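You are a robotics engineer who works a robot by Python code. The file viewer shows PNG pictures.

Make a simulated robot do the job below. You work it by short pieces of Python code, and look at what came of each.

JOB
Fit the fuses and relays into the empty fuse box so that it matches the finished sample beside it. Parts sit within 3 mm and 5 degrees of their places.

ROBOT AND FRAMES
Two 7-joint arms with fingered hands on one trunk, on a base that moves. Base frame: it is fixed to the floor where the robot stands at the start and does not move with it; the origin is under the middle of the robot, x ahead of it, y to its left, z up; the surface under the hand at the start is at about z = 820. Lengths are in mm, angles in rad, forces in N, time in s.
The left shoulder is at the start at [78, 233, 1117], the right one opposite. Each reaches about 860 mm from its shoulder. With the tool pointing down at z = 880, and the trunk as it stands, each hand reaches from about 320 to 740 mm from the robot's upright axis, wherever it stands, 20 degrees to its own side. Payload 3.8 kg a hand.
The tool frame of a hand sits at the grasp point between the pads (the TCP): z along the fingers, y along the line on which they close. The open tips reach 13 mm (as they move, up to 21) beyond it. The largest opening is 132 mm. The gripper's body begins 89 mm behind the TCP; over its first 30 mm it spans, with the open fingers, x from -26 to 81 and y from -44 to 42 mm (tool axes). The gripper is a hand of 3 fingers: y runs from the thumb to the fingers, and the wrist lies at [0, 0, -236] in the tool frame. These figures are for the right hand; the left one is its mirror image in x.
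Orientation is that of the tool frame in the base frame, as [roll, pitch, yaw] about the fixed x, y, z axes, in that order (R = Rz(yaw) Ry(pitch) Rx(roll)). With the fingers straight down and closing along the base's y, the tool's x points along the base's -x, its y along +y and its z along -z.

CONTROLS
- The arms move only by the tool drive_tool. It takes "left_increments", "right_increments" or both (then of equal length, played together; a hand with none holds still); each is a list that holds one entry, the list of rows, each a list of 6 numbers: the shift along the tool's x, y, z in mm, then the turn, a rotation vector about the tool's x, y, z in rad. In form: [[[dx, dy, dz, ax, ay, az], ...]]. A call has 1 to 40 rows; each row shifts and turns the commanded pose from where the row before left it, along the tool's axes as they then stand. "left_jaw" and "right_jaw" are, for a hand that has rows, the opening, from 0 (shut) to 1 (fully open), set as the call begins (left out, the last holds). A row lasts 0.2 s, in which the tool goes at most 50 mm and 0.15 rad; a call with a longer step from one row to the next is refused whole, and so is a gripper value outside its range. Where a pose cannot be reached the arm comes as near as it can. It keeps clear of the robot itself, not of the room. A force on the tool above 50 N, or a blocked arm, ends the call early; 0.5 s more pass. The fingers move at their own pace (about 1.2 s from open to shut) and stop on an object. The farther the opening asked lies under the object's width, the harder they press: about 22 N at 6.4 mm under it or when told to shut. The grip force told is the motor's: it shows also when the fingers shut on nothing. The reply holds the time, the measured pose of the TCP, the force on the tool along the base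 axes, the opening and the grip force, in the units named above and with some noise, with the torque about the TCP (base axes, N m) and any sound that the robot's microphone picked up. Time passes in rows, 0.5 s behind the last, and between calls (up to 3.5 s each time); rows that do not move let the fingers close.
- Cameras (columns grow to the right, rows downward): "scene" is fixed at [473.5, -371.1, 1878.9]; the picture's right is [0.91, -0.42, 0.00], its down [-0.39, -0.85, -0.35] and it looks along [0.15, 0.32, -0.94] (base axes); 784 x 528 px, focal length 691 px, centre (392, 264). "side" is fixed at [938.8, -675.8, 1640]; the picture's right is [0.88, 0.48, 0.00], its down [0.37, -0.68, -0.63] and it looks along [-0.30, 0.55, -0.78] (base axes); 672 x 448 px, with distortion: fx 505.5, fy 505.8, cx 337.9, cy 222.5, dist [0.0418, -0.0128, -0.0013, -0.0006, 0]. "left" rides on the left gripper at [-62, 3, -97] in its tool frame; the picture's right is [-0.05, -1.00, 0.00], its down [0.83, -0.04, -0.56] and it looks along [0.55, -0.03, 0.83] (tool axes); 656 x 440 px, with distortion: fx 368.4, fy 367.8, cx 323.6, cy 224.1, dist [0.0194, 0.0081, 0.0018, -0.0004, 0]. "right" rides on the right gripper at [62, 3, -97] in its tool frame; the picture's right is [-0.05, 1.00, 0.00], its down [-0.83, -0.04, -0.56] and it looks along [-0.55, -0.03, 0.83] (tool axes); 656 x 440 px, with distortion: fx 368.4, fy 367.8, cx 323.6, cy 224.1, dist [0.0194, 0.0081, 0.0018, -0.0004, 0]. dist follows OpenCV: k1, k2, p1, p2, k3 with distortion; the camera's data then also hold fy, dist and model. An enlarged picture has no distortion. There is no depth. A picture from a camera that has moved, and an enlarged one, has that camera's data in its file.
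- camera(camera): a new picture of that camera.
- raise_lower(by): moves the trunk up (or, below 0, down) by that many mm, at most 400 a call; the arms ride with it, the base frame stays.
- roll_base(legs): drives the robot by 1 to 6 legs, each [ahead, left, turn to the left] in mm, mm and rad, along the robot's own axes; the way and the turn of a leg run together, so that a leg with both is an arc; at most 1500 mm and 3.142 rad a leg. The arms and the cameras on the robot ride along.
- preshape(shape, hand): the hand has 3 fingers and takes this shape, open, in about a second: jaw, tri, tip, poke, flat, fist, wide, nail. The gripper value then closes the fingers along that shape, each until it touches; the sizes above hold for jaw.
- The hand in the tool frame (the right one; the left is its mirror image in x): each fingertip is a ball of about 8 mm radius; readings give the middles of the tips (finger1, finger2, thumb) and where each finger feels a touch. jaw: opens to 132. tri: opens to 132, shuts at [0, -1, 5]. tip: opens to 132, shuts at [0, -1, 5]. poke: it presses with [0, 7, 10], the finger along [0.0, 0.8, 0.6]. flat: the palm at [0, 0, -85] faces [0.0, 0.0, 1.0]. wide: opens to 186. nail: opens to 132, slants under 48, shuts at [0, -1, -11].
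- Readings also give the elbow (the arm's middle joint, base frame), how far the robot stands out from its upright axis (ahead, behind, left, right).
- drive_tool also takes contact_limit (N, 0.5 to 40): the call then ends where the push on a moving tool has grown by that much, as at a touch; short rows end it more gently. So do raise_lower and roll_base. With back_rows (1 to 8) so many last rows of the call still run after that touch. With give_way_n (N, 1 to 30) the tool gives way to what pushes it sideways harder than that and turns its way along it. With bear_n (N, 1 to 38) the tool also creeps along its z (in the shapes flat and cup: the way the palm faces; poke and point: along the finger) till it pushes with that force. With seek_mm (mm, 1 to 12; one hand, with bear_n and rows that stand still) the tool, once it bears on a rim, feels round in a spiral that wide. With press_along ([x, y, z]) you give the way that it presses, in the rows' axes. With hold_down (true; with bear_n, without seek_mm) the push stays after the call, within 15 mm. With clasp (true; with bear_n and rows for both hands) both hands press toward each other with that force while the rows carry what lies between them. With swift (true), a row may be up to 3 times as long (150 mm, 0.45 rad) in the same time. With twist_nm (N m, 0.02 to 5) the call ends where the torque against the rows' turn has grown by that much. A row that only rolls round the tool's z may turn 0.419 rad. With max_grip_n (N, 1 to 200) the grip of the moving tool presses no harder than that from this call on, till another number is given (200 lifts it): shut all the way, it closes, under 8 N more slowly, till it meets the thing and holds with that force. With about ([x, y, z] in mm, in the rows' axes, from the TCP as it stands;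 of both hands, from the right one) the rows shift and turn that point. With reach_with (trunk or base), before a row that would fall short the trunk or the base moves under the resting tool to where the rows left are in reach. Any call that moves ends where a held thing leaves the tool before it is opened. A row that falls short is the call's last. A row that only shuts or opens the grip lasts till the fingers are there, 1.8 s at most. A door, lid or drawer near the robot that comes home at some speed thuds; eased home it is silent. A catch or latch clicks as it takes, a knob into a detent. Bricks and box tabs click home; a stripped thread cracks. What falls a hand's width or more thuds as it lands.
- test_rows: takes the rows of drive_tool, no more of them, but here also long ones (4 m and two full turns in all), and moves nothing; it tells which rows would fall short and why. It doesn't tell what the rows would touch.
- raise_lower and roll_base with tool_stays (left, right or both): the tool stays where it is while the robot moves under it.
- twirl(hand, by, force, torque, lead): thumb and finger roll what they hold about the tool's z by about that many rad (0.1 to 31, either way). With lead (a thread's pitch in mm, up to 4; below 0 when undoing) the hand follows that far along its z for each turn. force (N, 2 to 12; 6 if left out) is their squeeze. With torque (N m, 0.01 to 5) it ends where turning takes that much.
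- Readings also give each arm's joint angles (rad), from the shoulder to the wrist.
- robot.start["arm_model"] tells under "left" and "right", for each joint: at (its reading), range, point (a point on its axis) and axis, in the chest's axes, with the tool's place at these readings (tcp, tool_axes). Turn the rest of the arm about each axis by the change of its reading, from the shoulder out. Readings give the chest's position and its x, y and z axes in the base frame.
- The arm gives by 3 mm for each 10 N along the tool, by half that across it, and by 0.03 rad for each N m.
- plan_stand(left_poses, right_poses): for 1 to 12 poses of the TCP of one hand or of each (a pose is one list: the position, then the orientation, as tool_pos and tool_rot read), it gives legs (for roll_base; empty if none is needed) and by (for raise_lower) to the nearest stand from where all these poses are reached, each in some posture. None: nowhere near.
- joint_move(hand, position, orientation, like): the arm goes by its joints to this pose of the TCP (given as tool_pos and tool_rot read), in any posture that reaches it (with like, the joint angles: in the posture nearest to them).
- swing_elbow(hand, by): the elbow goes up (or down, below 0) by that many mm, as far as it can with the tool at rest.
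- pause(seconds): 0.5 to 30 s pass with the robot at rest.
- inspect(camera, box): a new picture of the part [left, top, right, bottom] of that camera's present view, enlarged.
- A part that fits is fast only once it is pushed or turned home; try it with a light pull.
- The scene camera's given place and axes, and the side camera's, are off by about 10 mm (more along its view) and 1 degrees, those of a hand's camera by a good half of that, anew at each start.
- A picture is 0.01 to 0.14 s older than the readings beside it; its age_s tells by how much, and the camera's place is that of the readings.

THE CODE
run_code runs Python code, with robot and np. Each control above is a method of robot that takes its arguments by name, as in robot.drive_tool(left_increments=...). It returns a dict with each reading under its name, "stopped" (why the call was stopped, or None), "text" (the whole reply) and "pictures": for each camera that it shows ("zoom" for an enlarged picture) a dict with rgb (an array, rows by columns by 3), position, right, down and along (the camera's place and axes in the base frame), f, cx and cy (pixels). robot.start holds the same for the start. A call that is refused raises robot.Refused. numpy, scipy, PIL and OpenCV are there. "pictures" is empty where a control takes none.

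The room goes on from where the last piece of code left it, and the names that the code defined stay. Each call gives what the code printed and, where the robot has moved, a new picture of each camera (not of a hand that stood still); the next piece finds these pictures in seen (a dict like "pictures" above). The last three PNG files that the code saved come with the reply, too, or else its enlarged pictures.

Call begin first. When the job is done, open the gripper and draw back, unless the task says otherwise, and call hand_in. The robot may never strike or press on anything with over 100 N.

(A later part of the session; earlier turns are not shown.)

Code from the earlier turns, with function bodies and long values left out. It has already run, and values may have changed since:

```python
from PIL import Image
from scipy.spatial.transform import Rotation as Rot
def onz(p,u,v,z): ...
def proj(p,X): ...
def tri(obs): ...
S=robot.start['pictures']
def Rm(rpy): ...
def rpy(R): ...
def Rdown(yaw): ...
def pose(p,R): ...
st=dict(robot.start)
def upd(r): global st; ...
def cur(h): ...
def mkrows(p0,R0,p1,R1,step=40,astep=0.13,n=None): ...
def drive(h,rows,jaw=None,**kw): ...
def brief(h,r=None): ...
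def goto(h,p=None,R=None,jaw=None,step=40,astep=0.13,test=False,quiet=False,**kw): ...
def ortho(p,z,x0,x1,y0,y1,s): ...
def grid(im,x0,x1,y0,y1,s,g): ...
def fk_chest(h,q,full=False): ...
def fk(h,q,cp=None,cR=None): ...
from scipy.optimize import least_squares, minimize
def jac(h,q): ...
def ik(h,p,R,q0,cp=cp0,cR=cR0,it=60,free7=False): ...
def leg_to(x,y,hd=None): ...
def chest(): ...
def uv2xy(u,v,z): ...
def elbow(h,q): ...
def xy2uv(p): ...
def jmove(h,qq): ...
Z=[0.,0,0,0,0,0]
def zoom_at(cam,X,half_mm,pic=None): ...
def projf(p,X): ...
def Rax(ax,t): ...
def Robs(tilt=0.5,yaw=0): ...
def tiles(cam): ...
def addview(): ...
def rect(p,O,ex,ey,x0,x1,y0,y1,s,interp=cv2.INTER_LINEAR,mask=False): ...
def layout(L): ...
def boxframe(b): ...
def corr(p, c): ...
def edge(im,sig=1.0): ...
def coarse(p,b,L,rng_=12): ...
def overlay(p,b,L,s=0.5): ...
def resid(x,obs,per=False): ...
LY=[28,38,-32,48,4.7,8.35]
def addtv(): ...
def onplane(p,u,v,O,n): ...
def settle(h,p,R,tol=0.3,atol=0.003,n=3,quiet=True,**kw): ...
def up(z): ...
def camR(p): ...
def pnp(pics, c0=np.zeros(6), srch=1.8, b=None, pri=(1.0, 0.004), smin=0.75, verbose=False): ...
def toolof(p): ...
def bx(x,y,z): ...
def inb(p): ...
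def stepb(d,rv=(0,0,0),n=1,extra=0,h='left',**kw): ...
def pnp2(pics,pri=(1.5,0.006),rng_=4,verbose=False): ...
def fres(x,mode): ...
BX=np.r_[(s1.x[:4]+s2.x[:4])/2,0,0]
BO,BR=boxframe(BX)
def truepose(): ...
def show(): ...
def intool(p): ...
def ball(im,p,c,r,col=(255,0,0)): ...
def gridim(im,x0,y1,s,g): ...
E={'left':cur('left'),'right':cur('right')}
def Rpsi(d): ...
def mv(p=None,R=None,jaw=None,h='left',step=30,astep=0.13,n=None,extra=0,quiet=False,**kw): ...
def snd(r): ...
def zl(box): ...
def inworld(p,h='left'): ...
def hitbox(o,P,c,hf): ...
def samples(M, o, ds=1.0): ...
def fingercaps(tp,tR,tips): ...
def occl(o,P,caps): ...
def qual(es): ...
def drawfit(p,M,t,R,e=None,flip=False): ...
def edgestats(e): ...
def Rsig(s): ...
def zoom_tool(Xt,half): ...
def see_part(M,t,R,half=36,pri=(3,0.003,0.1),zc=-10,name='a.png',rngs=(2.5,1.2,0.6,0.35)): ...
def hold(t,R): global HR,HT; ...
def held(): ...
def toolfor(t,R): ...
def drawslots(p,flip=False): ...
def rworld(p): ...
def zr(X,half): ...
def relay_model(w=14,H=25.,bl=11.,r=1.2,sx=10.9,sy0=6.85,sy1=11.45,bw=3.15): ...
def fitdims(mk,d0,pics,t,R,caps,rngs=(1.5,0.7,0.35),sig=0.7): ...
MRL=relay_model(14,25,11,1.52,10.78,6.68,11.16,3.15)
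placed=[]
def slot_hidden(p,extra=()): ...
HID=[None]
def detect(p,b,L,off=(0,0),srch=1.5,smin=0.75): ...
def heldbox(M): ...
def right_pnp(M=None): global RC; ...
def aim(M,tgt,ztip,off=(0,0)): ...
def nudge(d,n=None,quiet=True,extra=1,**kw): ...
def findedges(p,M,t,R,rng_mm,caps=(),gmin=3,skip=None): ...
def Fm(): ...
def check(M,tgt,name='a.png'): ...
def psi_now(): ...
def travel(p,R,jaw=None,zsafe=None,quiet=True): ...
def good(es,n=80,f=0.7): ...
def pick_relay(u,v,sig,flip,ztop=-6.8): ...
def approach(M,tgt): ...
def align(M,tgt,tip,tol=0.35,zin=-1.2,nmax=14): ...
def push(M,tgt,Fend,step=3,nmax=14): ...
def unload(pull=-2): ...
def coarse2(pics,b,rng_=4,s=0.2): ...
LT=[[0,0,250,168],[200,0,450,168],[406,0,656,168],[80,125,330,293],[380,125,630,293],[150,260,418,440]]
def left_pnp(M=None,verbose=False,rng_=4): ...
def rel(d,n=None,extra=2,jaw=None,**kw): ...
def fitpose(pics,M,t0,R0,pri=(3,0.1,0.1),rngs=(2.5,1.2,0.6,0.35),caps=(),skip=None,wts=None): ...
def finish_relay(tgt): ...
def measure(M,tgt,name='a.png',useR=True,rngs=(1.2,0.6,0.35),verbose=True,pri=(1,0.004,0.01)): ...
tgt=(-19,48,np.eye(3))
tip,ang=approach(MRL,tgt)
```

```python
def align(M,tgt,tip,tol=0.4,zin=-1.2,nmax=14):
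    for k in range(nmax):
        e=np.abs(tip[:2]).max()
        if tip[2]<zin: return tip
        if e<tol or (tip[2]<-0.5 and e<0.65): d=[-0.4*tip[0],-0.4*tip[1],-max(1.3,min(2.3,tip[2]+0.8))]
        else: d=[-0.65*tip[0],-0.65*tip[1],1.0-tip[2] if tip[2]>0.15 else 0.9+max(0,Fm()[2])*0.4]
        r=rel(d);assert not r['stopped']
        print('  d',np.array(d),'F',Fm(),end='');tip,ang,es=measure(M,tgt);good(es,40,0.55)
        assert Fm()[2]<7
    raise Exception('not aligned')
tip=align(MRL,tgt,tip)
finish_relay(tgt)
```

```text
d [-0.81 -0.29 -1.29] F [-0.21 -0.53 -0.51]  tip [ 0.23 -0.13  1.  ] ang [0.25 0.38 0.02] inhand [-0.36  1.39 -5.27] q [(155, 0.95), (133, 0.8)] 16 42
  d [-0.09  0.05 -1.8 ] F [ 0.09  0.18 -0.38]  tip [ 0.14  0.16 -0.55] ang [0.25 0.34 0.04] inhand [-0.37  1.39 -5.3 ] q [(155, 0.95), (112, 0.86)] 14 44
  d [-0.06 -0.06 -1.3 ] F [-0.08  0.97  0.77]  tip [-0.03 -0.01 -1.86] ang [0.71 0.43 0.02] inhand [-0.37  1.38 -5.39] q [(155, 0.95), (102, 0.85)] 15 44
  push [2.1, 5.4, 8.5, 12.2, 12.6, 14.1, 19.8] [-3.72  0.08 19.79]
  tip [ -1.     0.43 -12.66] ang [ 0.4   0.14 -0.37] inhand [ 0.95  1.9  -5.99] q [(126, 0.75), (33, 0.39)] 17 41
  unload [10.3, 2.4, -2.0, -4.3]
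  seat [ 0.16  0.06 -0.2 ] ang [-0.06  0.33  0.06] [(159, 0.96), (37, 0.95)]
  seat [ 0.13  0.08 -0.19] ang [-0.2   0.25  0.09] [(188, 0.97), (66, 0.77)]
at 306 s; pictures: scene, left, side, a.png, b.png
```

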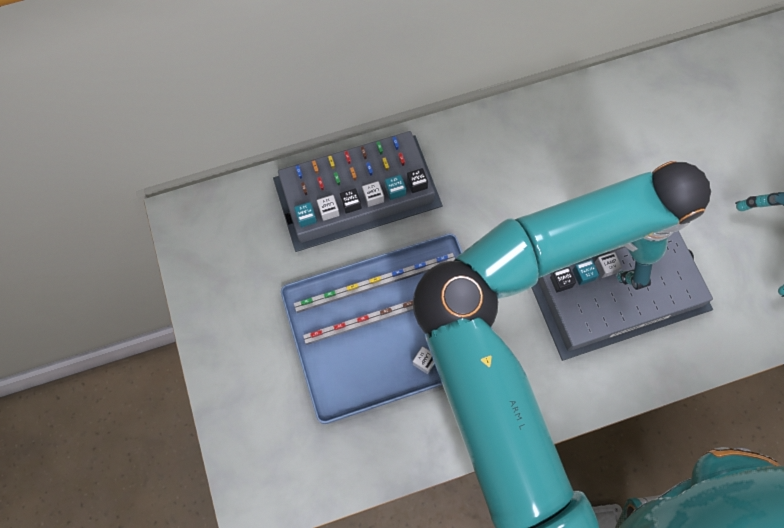

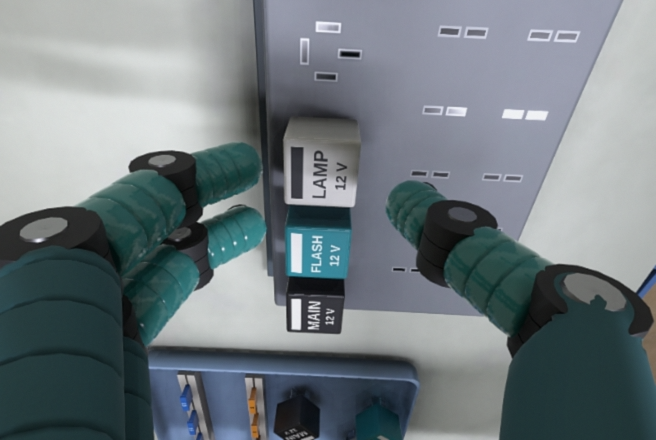

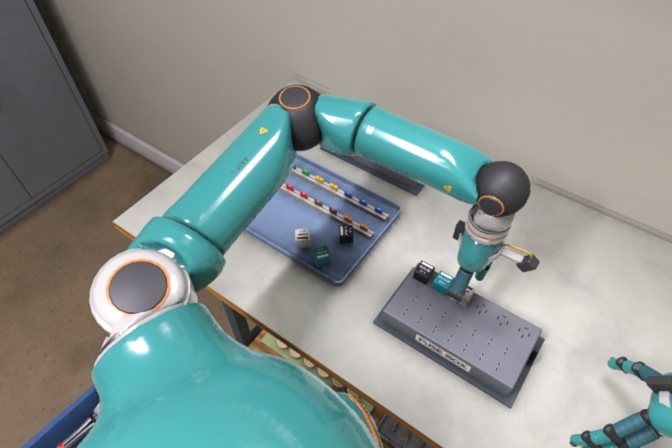

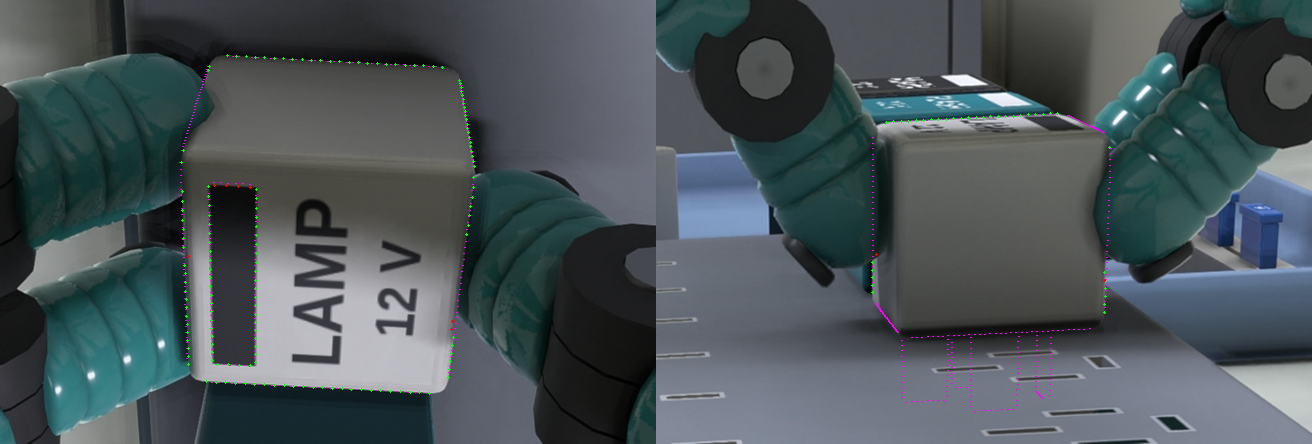

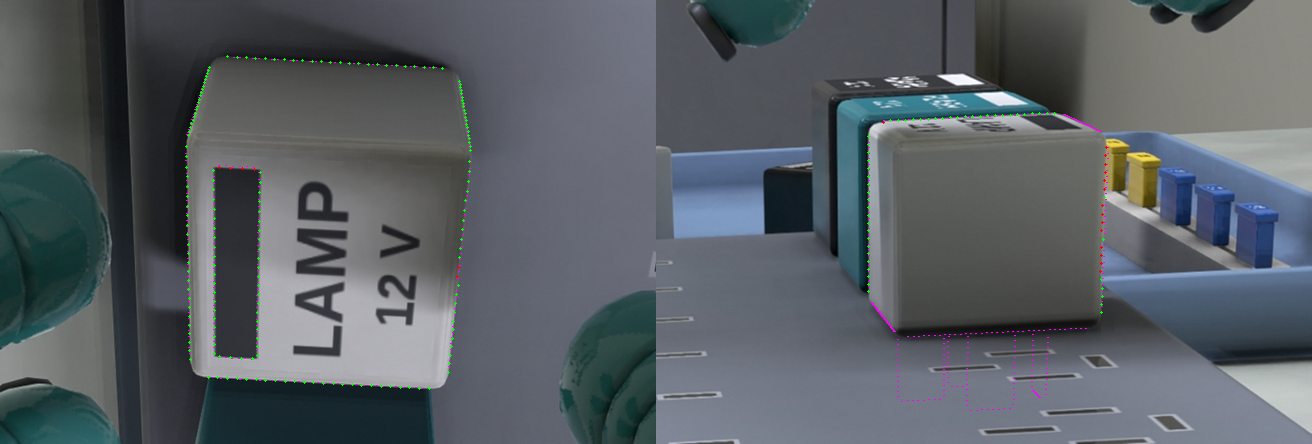

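```python
def push(Fend,step=3,nmax=14):
    log=[]
    for k in range(nmax):
        r=rel([0,0,-step],n=int(np.ceil(step)));log.append(round(float(Fm()[2]),1));assert not r['stopped'],r['text']
        if Fm()[2]>Fend: break
    print('  push',log,Fm())
def finish_relay(tgt):
    push(18.5);left_pnp(MRL);right_pnp(MRL);d,ang=check(MRL,tgt);assert d[2]<0.4,'not home'
    unload();left_pnp(MRL);right_pnp(MRL);d,ang=check(MRL,tgt);assert d[2]<0.8,'came out'
    rel([0,0,-1.2]);drive('left',[Z],jaw=40/132);assert st['left_grip_width']>36
    left_pnp(MRL);mv(E['left'][0]+[0,0,30],step=8,quiet=True)
    placed.append(((tgt[0],tgt[1],12.5),(14,14,12.5)))
    left_pnp();right_pnp();return check(MRL,tgt,'b.png')
pick_relay(667,-61,-140,True,ztop=-5)
tgt=(19,48,np.eye(3))
tip,ang=approach(MRL,tgt)
tip=align(MRL,tgt,tip)
finish_relay(tgt)
```

```text
part uvz [665.93 -64.44 860.06] rpy [ -0.08  -0.15 127.78] in tool [ 1.95  3.03 23.94] [(188, 0.95)]
part uvz [666.06 -64.05 860.35] rpy [ -0.14  -0.27 127.69] in tool [-0.23 -0.34 11.71] [(188, 0.95)]
part uvz [666.05 -63.2  860.67] rpy [  0.11  -0.32 127.75] in tool [-0.68 -0.51 -3.32] [(188, 0.97)]
part uvz [667.14 -63.07 860.75] rpy [  0.16  -0.3  127.71] in tool [ 0.43 -1.04 -5.09] [(188, 0.96)]
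part uvz [666.6  -63.45 861.05] rpy [  0.2   -0.32 127.7 ] in tool [ 0.05  0.46 -5.29] [(188, 0.98)]
grip 26.2 20.9 [[-12.3, 16.3, 5.0], [11.3, 14.6, 5.9], [0.3, -12.2, 2.5]]
part uvz [665.62 -64.24 891.09] rpy [ -1.5    0.37 128.58] in tool [ 0.09  1.71 -5.34] [(154, 0.98)]
  tip [ 2.97 -0.88 10.38] ang [ 0.41 -0.29 -0.02] inhand [-0.2   1.4  -5.63] q [(159, 0.95), (141, 0.79)] 20 35
  tip [-0.86  0.85  3.27] ang [ 0.15  0.06 -0.04] inhand [-0.11  1.4  -5.54] q [(159, 0.86), (137, 0.73)] 19 33
  d [ 0.56 -0.55 -2.27] F [ 0.06  0.15 -0.32]  tip [-1.07  0.82  0.52] ang [ 0.06  0.18 -0.03] inhand [-0.15  1.41 -5.62] q [(159, 0.79), (121, 0.74)] 19 34
  d [ 0.7  -0.54  0.48] F [ 0.11  0.   -0.12]  tip [-0.46 -0.46  1.48] ang [ 0.06  0.34 -0.01] inhand [-0.2   1.41 -5.65] q [(159, 0.86), (136, 0.74)] 20 37
  d [ 0.3   0.3  -0.48] F [-0.1  -0.01 -0.18]  tip [-0.44 -0.45  0.29] ang [ 0.08  0.34 -0.02] inhand [-0.22  1.41 -5.64] q [(159, 0.83), (119, 0.71)] 20 32
  d [0.28 0.29 0.71] F [-0.04 -0.26 -0.2 ]  tip [-0.77 -1.51  1.25] ang [0.02 0.39 0.04] inhand [-0.23  1.41 -5.65] q [(159, 0.85), (134, 0.78)] 20 31
  d [ 0.5   0.98 -0.25] F [ 0.24  0.   -0.32]  tip [-0.2   0.5   1.18] ang [0.12 0.57 0.03] inhand [-0.3   1.4  -5.71] q [(160, 0.84), (137, 0.77)] 19 34
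  d [ 0.13 -0.33 -0.18] F [ 0.03 -0.19 -0.09]  tip [0.83 0.16 0.03] ang [0.11 0.6  0.04] inhand [-0.34  1.4  -5.69] q [(160, 0.81), (113, 0.83)] 19 35
  d [-0.54 -0.1   0.9 ] F [ 0.19 -0.27 -0.38]  tip [ 0.88 -0.    1.2 ] ang [0.06 0.61 0.07] inhand [-0.38  1.4  -5.71] q [(160, 0.79), (137, 0.77)] 20 35
  d [-0.57  0.   -0.2 ] F [-0.33 -0.03 -0.34]  tip [-0.17  0.42  1.16] ang [0.08 0.56 0.07] inhand [-0.3  1.4 -5.7] q [(159, 0.8), (138, 0.76)] 19 35
  d [ 0.11 -0.27 -0.16] F [ 0.1  -0.38  0.12]  tip [0.77 0.1  2.02] ang [0.11 0.5  0.  ] inhand [-0.25  1.4  -5.67] q [(159, 0.81), (136, 0.79)] 20 32
  d [-0.5  -0.07 -1.02] F [-0.18  0.07  0.05]  tip [-0.5  -0.52  0.89] ang [0.11 0.56 0.09] inhand [-0.32  1.38 -5.7 ] q [(160, 0.86), (137, 0.77)] 20 32
  d [0.33 0.34 0.11] F [ 0.44  0.41 -0.32]  tip [-0.32  0.51  0.73] ang [0.81 0.55 0.05] inhand [-0.26  0.97 -5.66] q [(160, 0.82), (131, 0.73)] 19 35
  d [ 0.21 -0.33  0.27] F [-0.29  0.25 -0.19]  tip [-0.3   0.46  0.75] ang [0.83 0.66 0.06] inhand [-0.3   0.96 -5.7 ] q [(160, 0.77), (131, 0.77)] 19 34
  d [ 0.2  -0.3   0.25] F [ 0.32 -0.67  0.08]  tip [ 0.27 -0.78  0.6 ] ang [0.83 0.76 0.12] inhand [-0.35  0.96 -5.67] q [(161, 0.77), (122, 0.8)] 20 31
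  d [-0.17  0.5   0.4 ] F [0.52 0.28 0.1 ]  tip [-0.27  0.49  1.59] ang [0.83 0.73 0.13] inhand [-0.36  0.96 -5.68] q [(158, 0.85), (131, 0.79)] 19 32
Traceback (most recent call last):
  File "code60", line 18, in <module>
    tip=align(MRL,tgt,tip)
  File "code59", line 11, in align
    raise Exception('not aligned')
Exception: not aligned
at 335 s; pictures: scene, left, side, b.png, a.png
```

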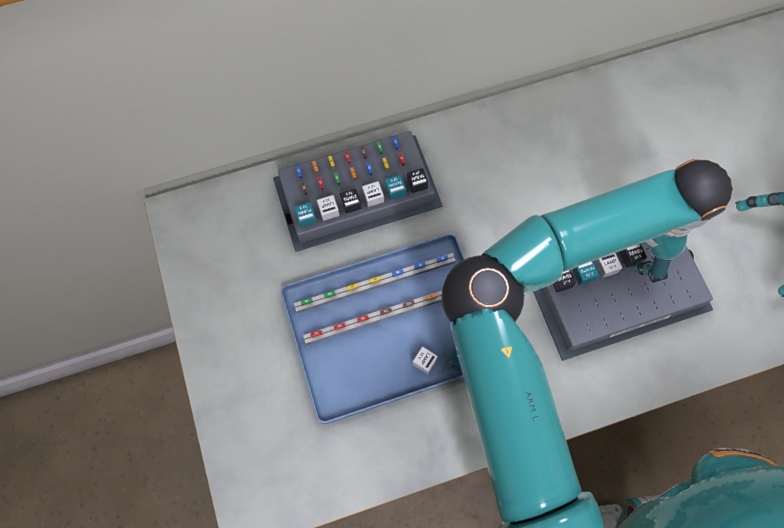

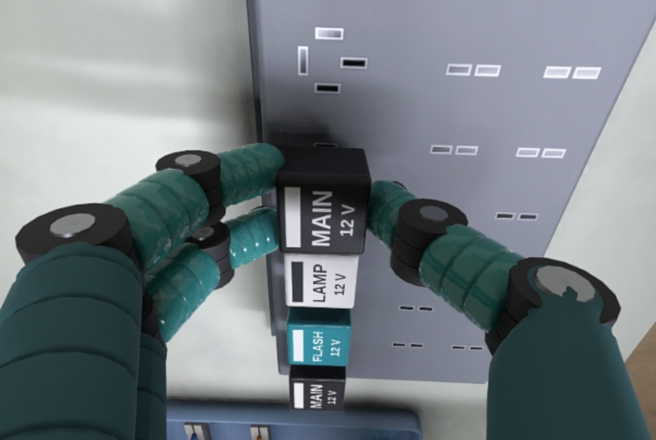

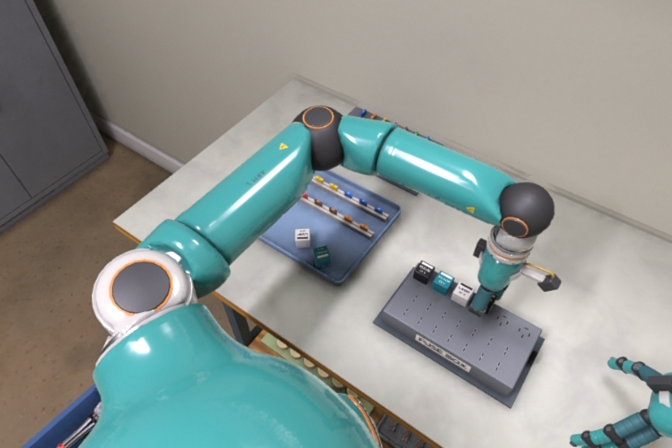

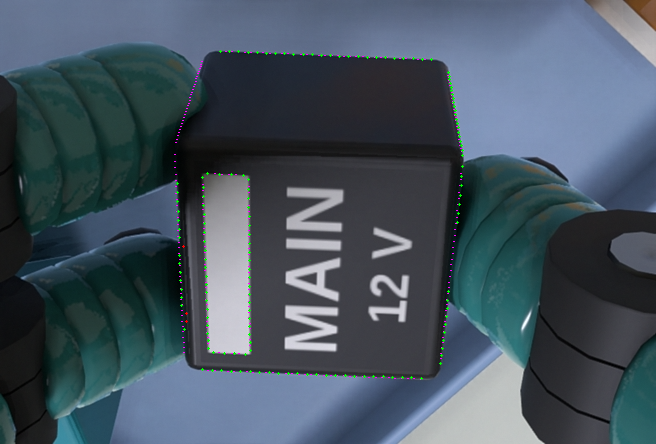

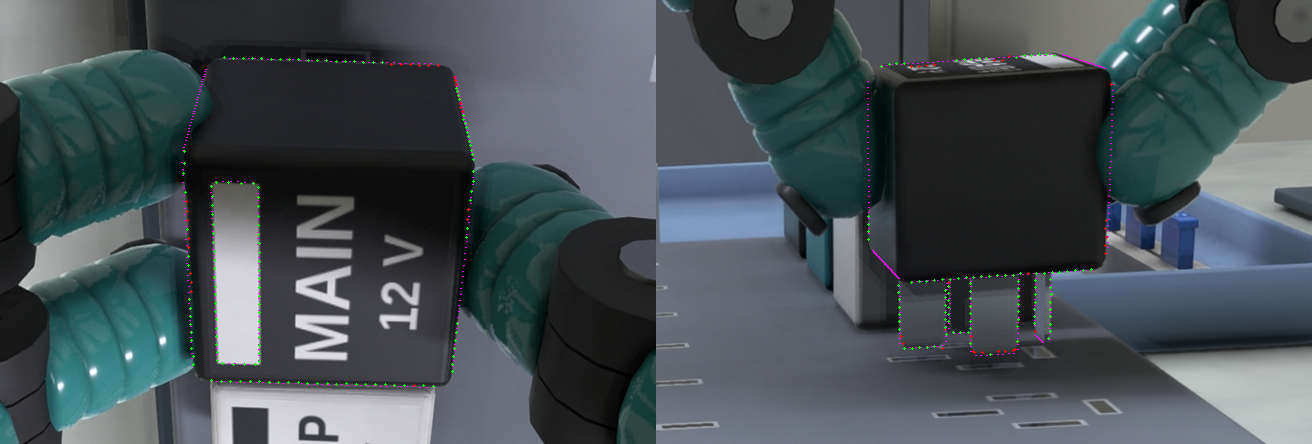

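```python
def align(M,tgt,tip,tol=0.6,zin=-1.4,nmax=14):
    for k in range(nmax):
        e=np.abs(tip[:2]).max();f=max(0,Fm()[2])
        if tip[2]<zin: return tip
        g=0.65 if k<2 else 0.45
        if f>2 and tip[2]>-0.9: d=[-0.8*tip[0],-0.8*tip[1],f*0.45]
        elif e<tol or (tip[2]<-0.5 and e<0.8): d=[-0.35*tip[0],-0.35*tip[1],-max(1.3,min(2.3,tip[2]+0.8))]
        else: d=[-g*tip[0],-g*tip[1],0.6*(0.9-tip[2])]
        r=rel(d);assert not r['stopped']
        print('  d',np.array(d),'F',Fm(),end='');tip,ang,es=measure(M,tgt);good(es,40,0.55)
        assert Fm()[2]<7
    raise Exception('not aligned')
tip,ang,es=measure(MRL,tgt)
tip=align(MRL,tgt,tip)
finish_relay(tgt)
```

```text
tip [-0.27  0.49  1.59] ang [0.83 0.72 0.13] inhand [-0.36  0.96 -5.68] q [(158, 0.87), (132, 0.78)] 19 32
  d [ 0.09 -0.17 -2.3 ] F [ 0.25 -0.25 -0.35]  tip [ 0.6   0.28 -0.14] ang [0.87 0.72 0.11] inhand [-0.35  0.96 -5.66] q [(159, 0.79), (110, 0.82)] 19 33
  d [-0.39 -0.19  0.62] F [ 0.09  0.15 -0.62]  tip [-0.73 -0.28  0.87] ang [0.83 0.77 0.17] inhand [-0.38  0.96 -5.7 ] q [(158, 0.8), (133, 0.76)] 20 32
  d [0.33 0.13 0.02] F [-0.27  0.39 -0.47]  tip [-0.67 -0.31  0.84] ang [0.86 0.78 0.13] inhand [-0.39  0.96 -5.71] q [(158, 0.82), (134, 0.77)] 20 34
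  d [0.3  0.14 0.03] F [ 0.26  0.16 -0.05]  tip [ 0.26 -0.07  0.64] ang [0.83 0.78 0.07] inhand [-0.35  0.95 -5.68] q [(158, 0.75), (120, 0.79)] 19 34
  d [-0.09  0.02 -1.44] F [ 0.14  0.27 -0.13]  tip [ 0.12  0.02 -1.18] ang [0.82 0.75 0.11] inhand [-0.38  0.96 -5.69] q [(159, 0.75), (102, 0.79)] 19 32
  d [-0.04 -0.01 -1.3 ] F [-0.02 -0.15  0.95]  tip [ 0.19 -0.05 -1.93] ang [0.89 0.65 0.05] inhand [-0.32  0.93 -5.75] q [(158, 0.75), (96, 0.8)] 19 34
  push [3.7, 6.3, 9.5, 13.0, 16.8, 15.4, 19.0] [-3.87 -0.44 19.  ]
  seat [ 0.74  0.06 -0.43] ang [-0.15  1.7   0.16] [(142, 0.87), (35, 0.37)]
  unload [12.3, 2.0, 0.2, -1.7, -4.7]
  seat [ 0.73  0.05 -0.41] ang [-0.12  1.91  0.15] [(138, 0.86), (38, 0.42)]
  seat [0.57 0.01 0.58] ang [-0.74 -2.41 -0.32] [(184, 0.62), (83, 0.77)]
at 355 s; pictures: scene, left, side, a.png, b.png
```

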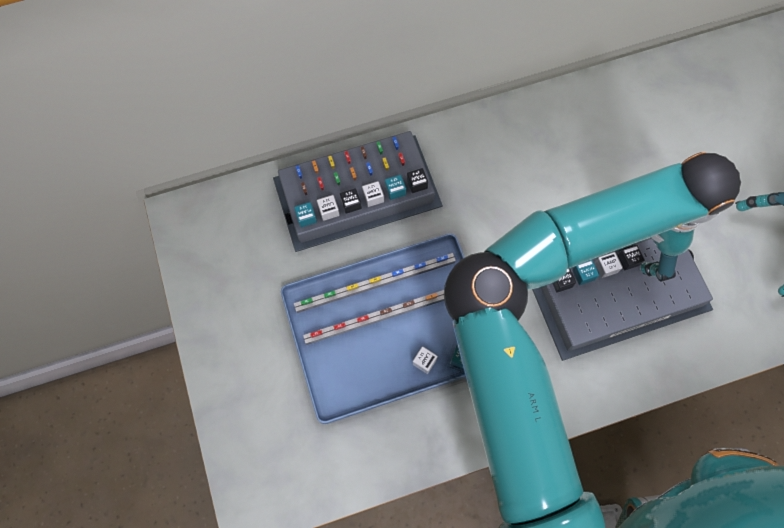

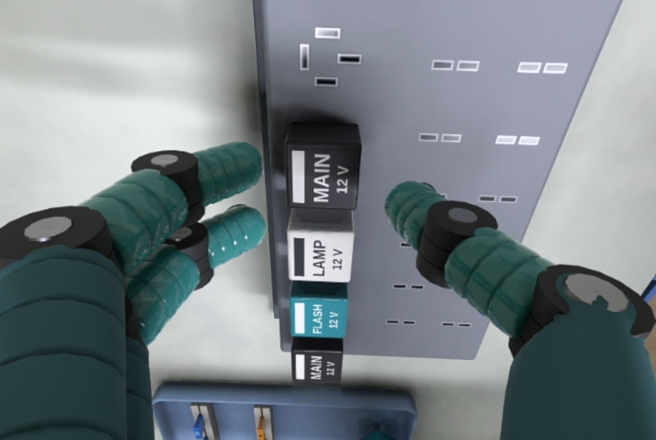

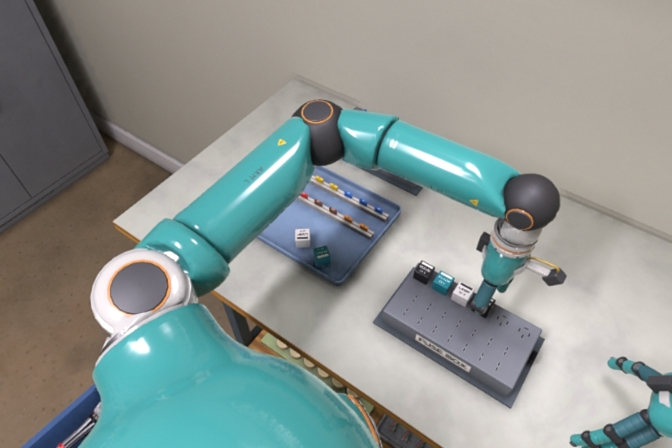

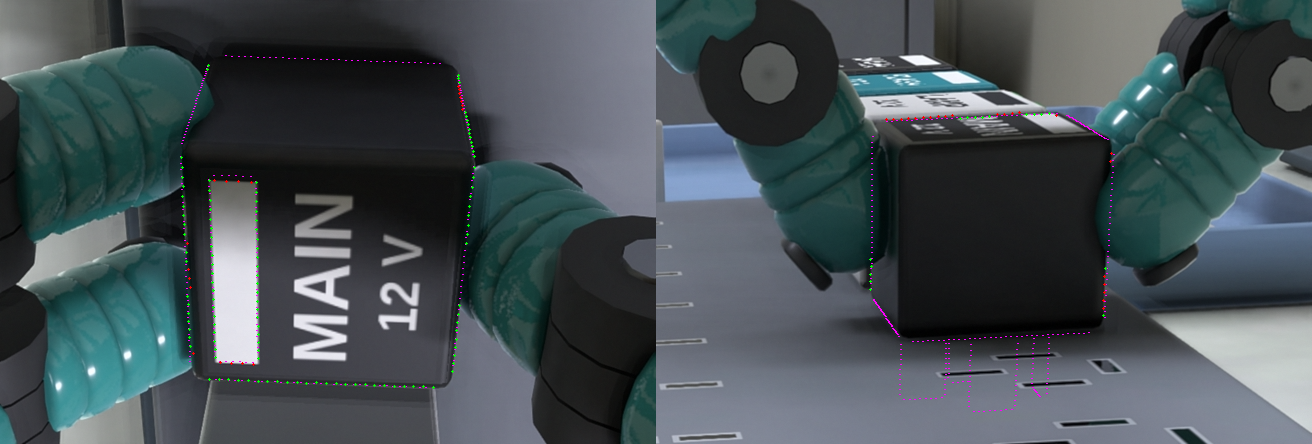

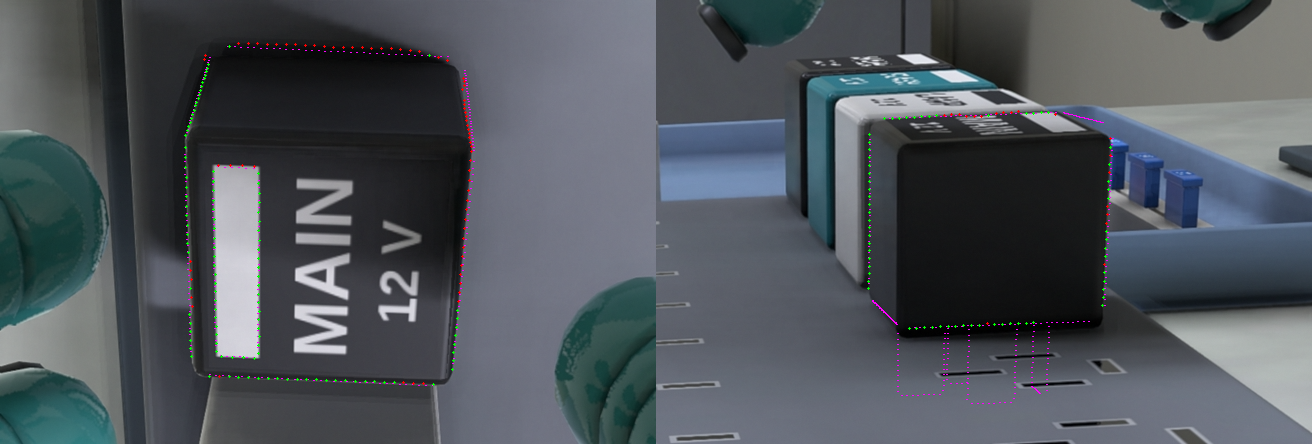

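```python
def check(M,tgt,name='a.png'):
    isr=M is MRL;Hb=24.8 if isr else FB;t=bx(tgt[0],tgt[1],Hb);R=BR@tgt[2];tp,tR=E['left']
    pics=[inworld(zoom_tool(tR.T@(t+R@[0,0,-Hb/2]-tp),36 if isr else 20)),zr(t+R@[0,0,-Hb/2],45 if isr else 26)]
    skip=(lambda i:i[0]>0 or (i[0]==0 and i[1]<2 and i[3]<0)) if isr else None
    t,R,es=fitpose(pics,M,t,R,pri=(1,0.002,0.02),caps=fingercaps(tp,tR,st['left_fingertips']),rngs=(1.0,0.5,0.35),skip=skip)
    d=inb(t)-[tgt[0],tgt[1],Hb];ang=np.degrees(Rot.from_matrix(BR.T@R@tgt[2].T).as_rotvec())
    print('  seat',d,'ang',ang,qual(es))
    if name: Image.fromarray(np.hstack([drawfit(p,M,t,R,e,flip=i==1) for i,(p,e) in enumerate(zip(pics,es))])).save(name)
    if qual(es)[0][1]<0.6: d[2]=9
    return d,ang
d,ang=check(MRL,tgt,'c.png');assert abs(d[2])<0.4
pick_relay(603,-118,-50,False,ztop=-5)
tgt=(57,48,np.eye(3))
tip,ang=approach(MRL,tgt)
```

```text
seat [0.43 0.06 0.  ] ang [-0.13  0.14  0.1 ] [(164, 0.97), (65, 0.48)]
part uvz [ 603.98 -119.88  858.26] rpy [  -0.14    0.11 -141.57] in tool [ 0.46 -2.07 25.74] [(188, 0.89)]
part uvz [ 605.01 -119.21  859.34] rpy [  -0.07    0.27 -141.39] in tool [-1.22 -0.11 10.92] [(188, 0.88)]
part uvz [ 603.33 -119.67  859.16] rpy [  -0.03    0.4  -141.2 ] in tool [ 1.6   0.69 -2.82] [(188, 0.86)]
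part uvz [ 603.48 -119.07  859.08] rpy [   0.01    0.43 -141.24] in tool [-0.18  0.52 -4.91] [(188, 0.89)]
grip 26.7 22.1 [[-11.4, 14.3, 3.6], [10.5, 14.1, 4.8], [0.0, -14.2, 3.0]]
part uvz [ 603.43 -119.53  889.21] rpy [   0.56    0.5  -140.97] in tool [ 0.15  0.18 -5.04] [(152, 0.86)]
  tip [0.18 2.58 8.6 ] ang [ 0.14 -0.34 -0.13] inhand [-0.09  0.19 -5.2 ] q [(154, 0.98), (140, 0.86)] 8 30
  tip [-0.35  0.49  3.16] ang [-0.04  0.18  0.32] inhand [-0.08  0.2  -5.25] q [(154, 0.98), (143, 0.87)] 8 32
at 371 s; pictures: scene, left, side, c.png, b.png, a.png
```

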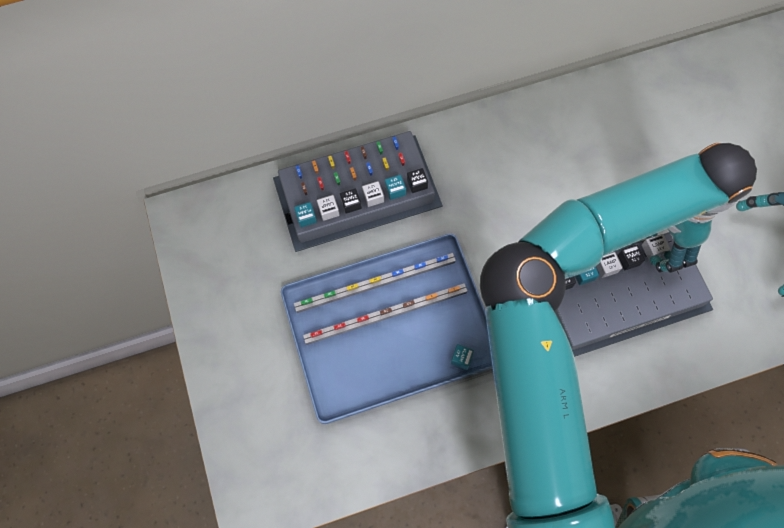

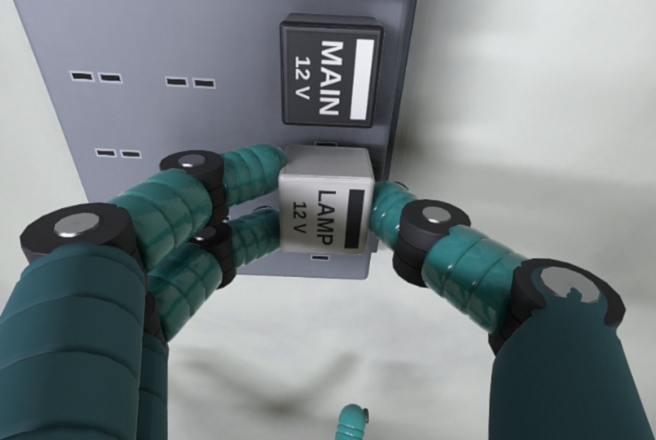

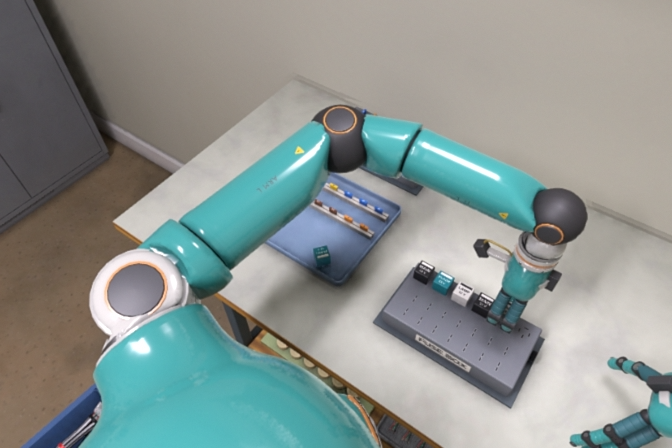

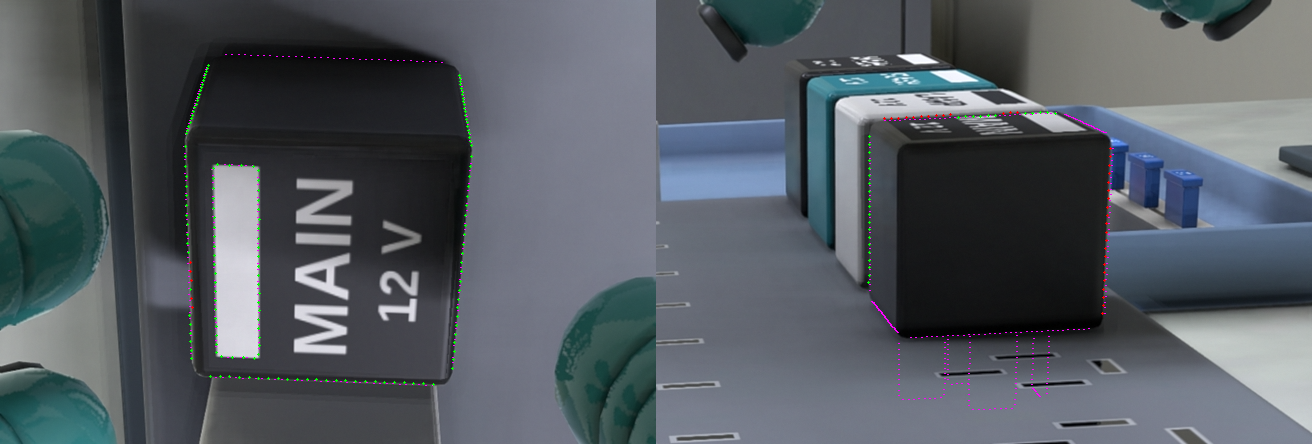

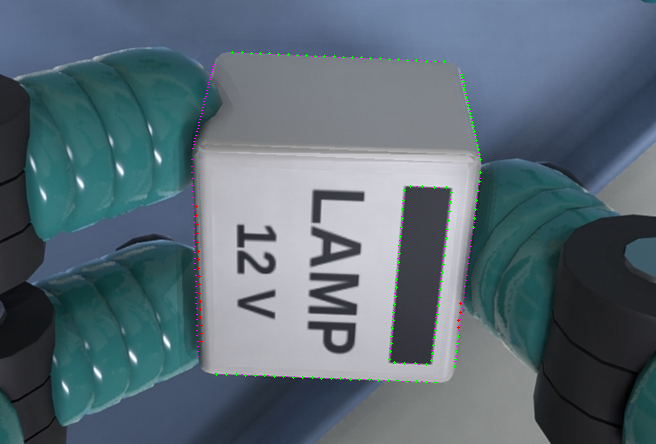

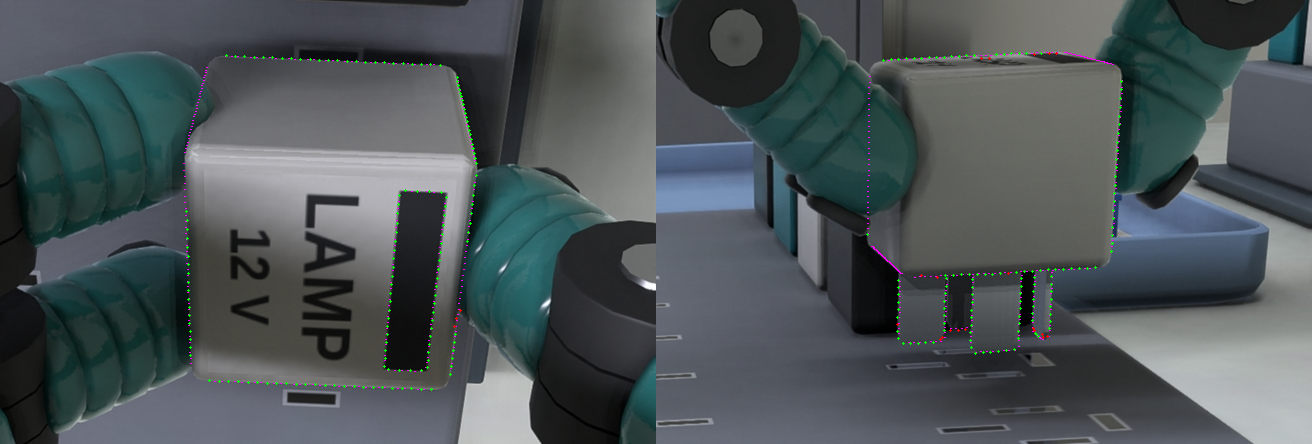

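```python
def left_pnp(M=None,verbose=False,rng_=4):
    lay=layout(LY);ps=None
    for att in range(3):
        p0=inworld(S['left']);HID[0]=slot_hidden(p0,heldbox(M))
        uv=projf(p0,BO+lay[:,:1]*BR[:,0]+lay[:,1:2]*BR[:,1])[~HID[0]]
        if ps is None: ps=[zl(b) for b in LT if ((uv[:,0]>b[0])&(uv[:,0]<b[2])&(uv[:,1]>b[1])&(uv[:,1]<b[3])).any()]
        pw=[inworld(p) for p in ps]
        c,n,rms=pnp2(pw,rng_=rng_,pri=(2,0.004),verbose=verbose);HID[0]=None
        tp=toolof(corr(pw[0],c))
        if n>=5 and rms<0.08 and np.linalg.norm(tp[0]-cur('left')[0])<5: E['left']=tp;return n,round(float(rms),3)
        if att==0: E['left']=(cur('left')[0],E['left'][1])
        else: E['left']=(cur('left')[0]+[0,0,1.5],cur('left')[1])
    raise Exception(('LEFT PNP POOR',n,rms))
tip=align(MRL,tgt,tip)
finish_relay(tgt)
```

```text
d [ 0.12 -0.17 -2.3 ] F [-0.08 -0.07 -0.29]  tip [-0.2   0.5   0.18] ang [-0.    0.03  0.37] inhand [-0.14  0.25 -5.29] q [(158, 0.97), (120, 0.88)] 8 28
  d [ 0.07 -0.17 -1.3 ] F [ 0.08  0.12 -0.84]  tip [ 0.44 -0.85 -0.02] ang [0.01 0.07 0.37] inhand [-0.13  0.25 -5.29] q [(158, 0.97), (115, 0.9)] 8 28
  d [-0.2   0.38  0.55] F [ 0.22  0.29 -0.12]  tip [ 0.72  0.15 -0.07] ang [-0.02  0.07  0.37] inhand [-0.13  0.25 -5.29] q [(158, 0.98), (115, 0.91)] 8 30
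  d [-0.33 -0.07  0.58] F [-0.24 -0.16 -0.15]  tip [-0.45 -0.61 -0.32] ang [0.04 0.08 0.38] inhand [-0.12  0.25 -5.28] q [(158, 0.98), (112, 0.88)] 8 34
  d [0.2  0.27 0.73] F [ 0.3  -0.32  0.18]Traceback (most recent call last):
  File "code63", line 15, in <module>
    tip=align(MRL,tgt,tip)
  File "code61", line 11, in align
    print('  d',np.array(d),'F',Fm(),end='');tip,ang,es=measure(M,tgt);good(es,40,0.55)
                                                        ~~~~~~~^^^^^^^
  File "code58", line 12, in measure
    ql=left_pnp(M);t,R=held();tp,tR=E['left'];caps=fingercaps(tp,tR,st['left_fingertips'])
  File "code63", line 14, in left_pnp
    raise Exception(('LEFT PNP POOR',n,rms))
Exception: ('LEFT PNP POOR', 9, np.float64(0.15156118521991102))
at 375 s; pictures: scene, side, a.png
```

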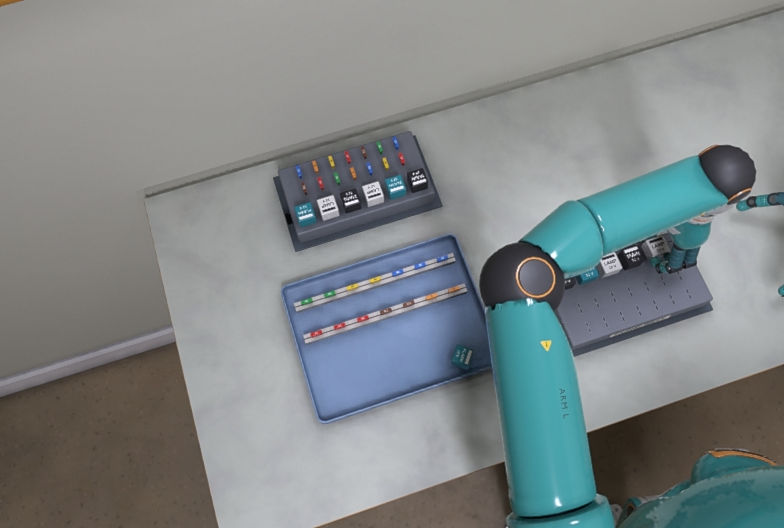

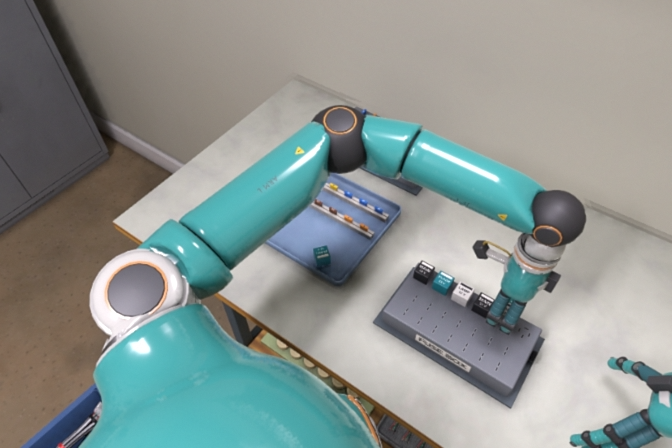

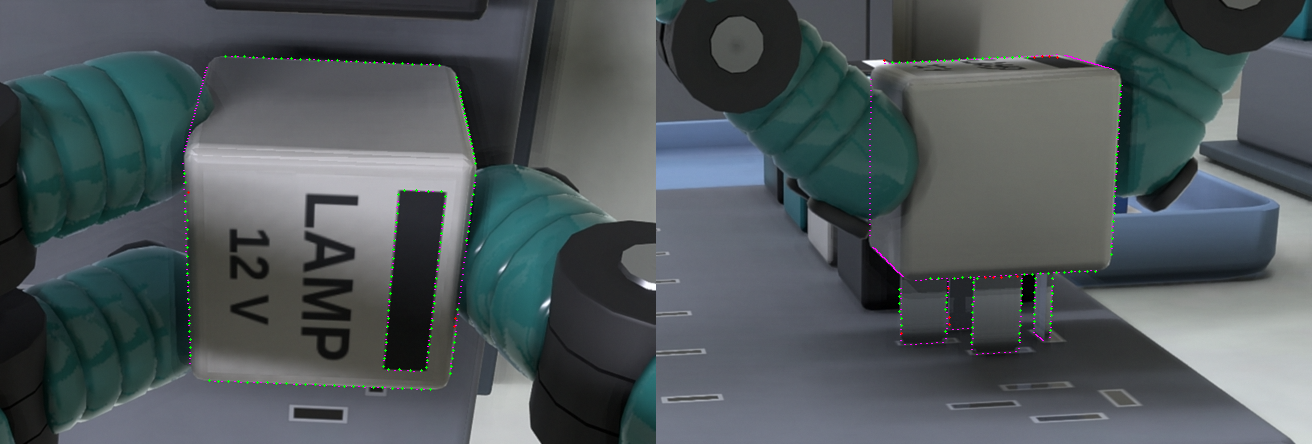

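```python
def pnp(pics,c0=np.zeros(6),srch=1.8,b=None,pri=(1.0,0.004),smin=0.75,verbose=False):
    b=BX if b is None else b
    O,R=boxframe(b);lay=layout(LY);P=O+lay[:,:1]*R[:,0]+lay[:,1:2]*R[:,1];c=np.array(c0,float)
    ob=[(t,k,u) for t in pics for k,u,s in detect(corr(t,c),b,LY,srch=srch,smin=smin)]
    def f(c):
        cc={id(t):corr(t,c) for t in pics};res=[]
        for t,k,u in ob:
            p=cc[id(t)];res+=list((projf(p,P[k])[0]-u)*((P[k]-p['position'])@p['along'])/p['f']/0.05)
        return np.concatenate([res,(c[:3]-c0[:3])/pri[0],(c[3:]-c0[3:])/pri[1]])
    for it in range(4):
        s=least_squares(f,c,loss='soft_l1',x_scale=[1,1,1,.01,.01,.01]);c=s.x
        if not ob: break
        e=np.linalg.norm(s.fun[:-6].reshape(-1,2),axis=1)*0.05;lim=max(0.16,e.max()*0.6)
        if e.max()<0.16 or it==3: break
        ob=[o for o,e_ in zip(ob,e) if e_<lim]
    return s.x,len(ob),(np.sqrt(np.mean(s.fun[:-6]**2))*0.05 if ob else 9)
tip,ang,es=measure(MRL,tgt)
tip=align(MRL,tgt,tip,tol=0.75)
finish_relay(tgt)
```

```text
tip [-0.49 -0.57  0.6 ] ang [0.02 0.02 0.39] inhand [-0.14  0.25 -5.29] q [(158, 0.97), (119, 0.85)] 8 30
  d [ 0.17  0.2  -1.4 ] F [ 0.36  0.09 -0.19]  tip [-0.21  0.45 -0.45] ang [-0.01  0.05  0.38] inhand [-0.14  0.25 -5.3 ] q [(158, 0.98), (113, 0.87)] 8 29
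  d [ 0.07 -0.16 -1.3 ] F [-0.11 -0.56  0.54]  tip [-0.26  0.06 -2.07] ang [-0.2   0.24  0.37] inhand [-0.11  0.25 -5.37] q [(159, 0.99), (102, 0.85)] 7 29
  push [3.0, 4.5, 7.6, 10.7, 14.9, 11.9, 19.1] [-1.75 -0.52 19.08]
  seat [-0.06  0.06 -0.05] ang [-0.07  0.13  0.37] [(138, 1.0), (49, 0.92)]
  unload [9.7, 2.1, 0.2, -2.0]
  seat [-0.13  0.06 -0.02] ang [-0.05  0.09  0.44] [(139, 0.99), (46, 0.91)]
  seat [-0.03  0.07  0.  ] ang [-0.07  0.02  0.43] [(164, 0.97), (67, 0.93)]
at 392 s; pictures: scene, left, side, a.png, b.png
```

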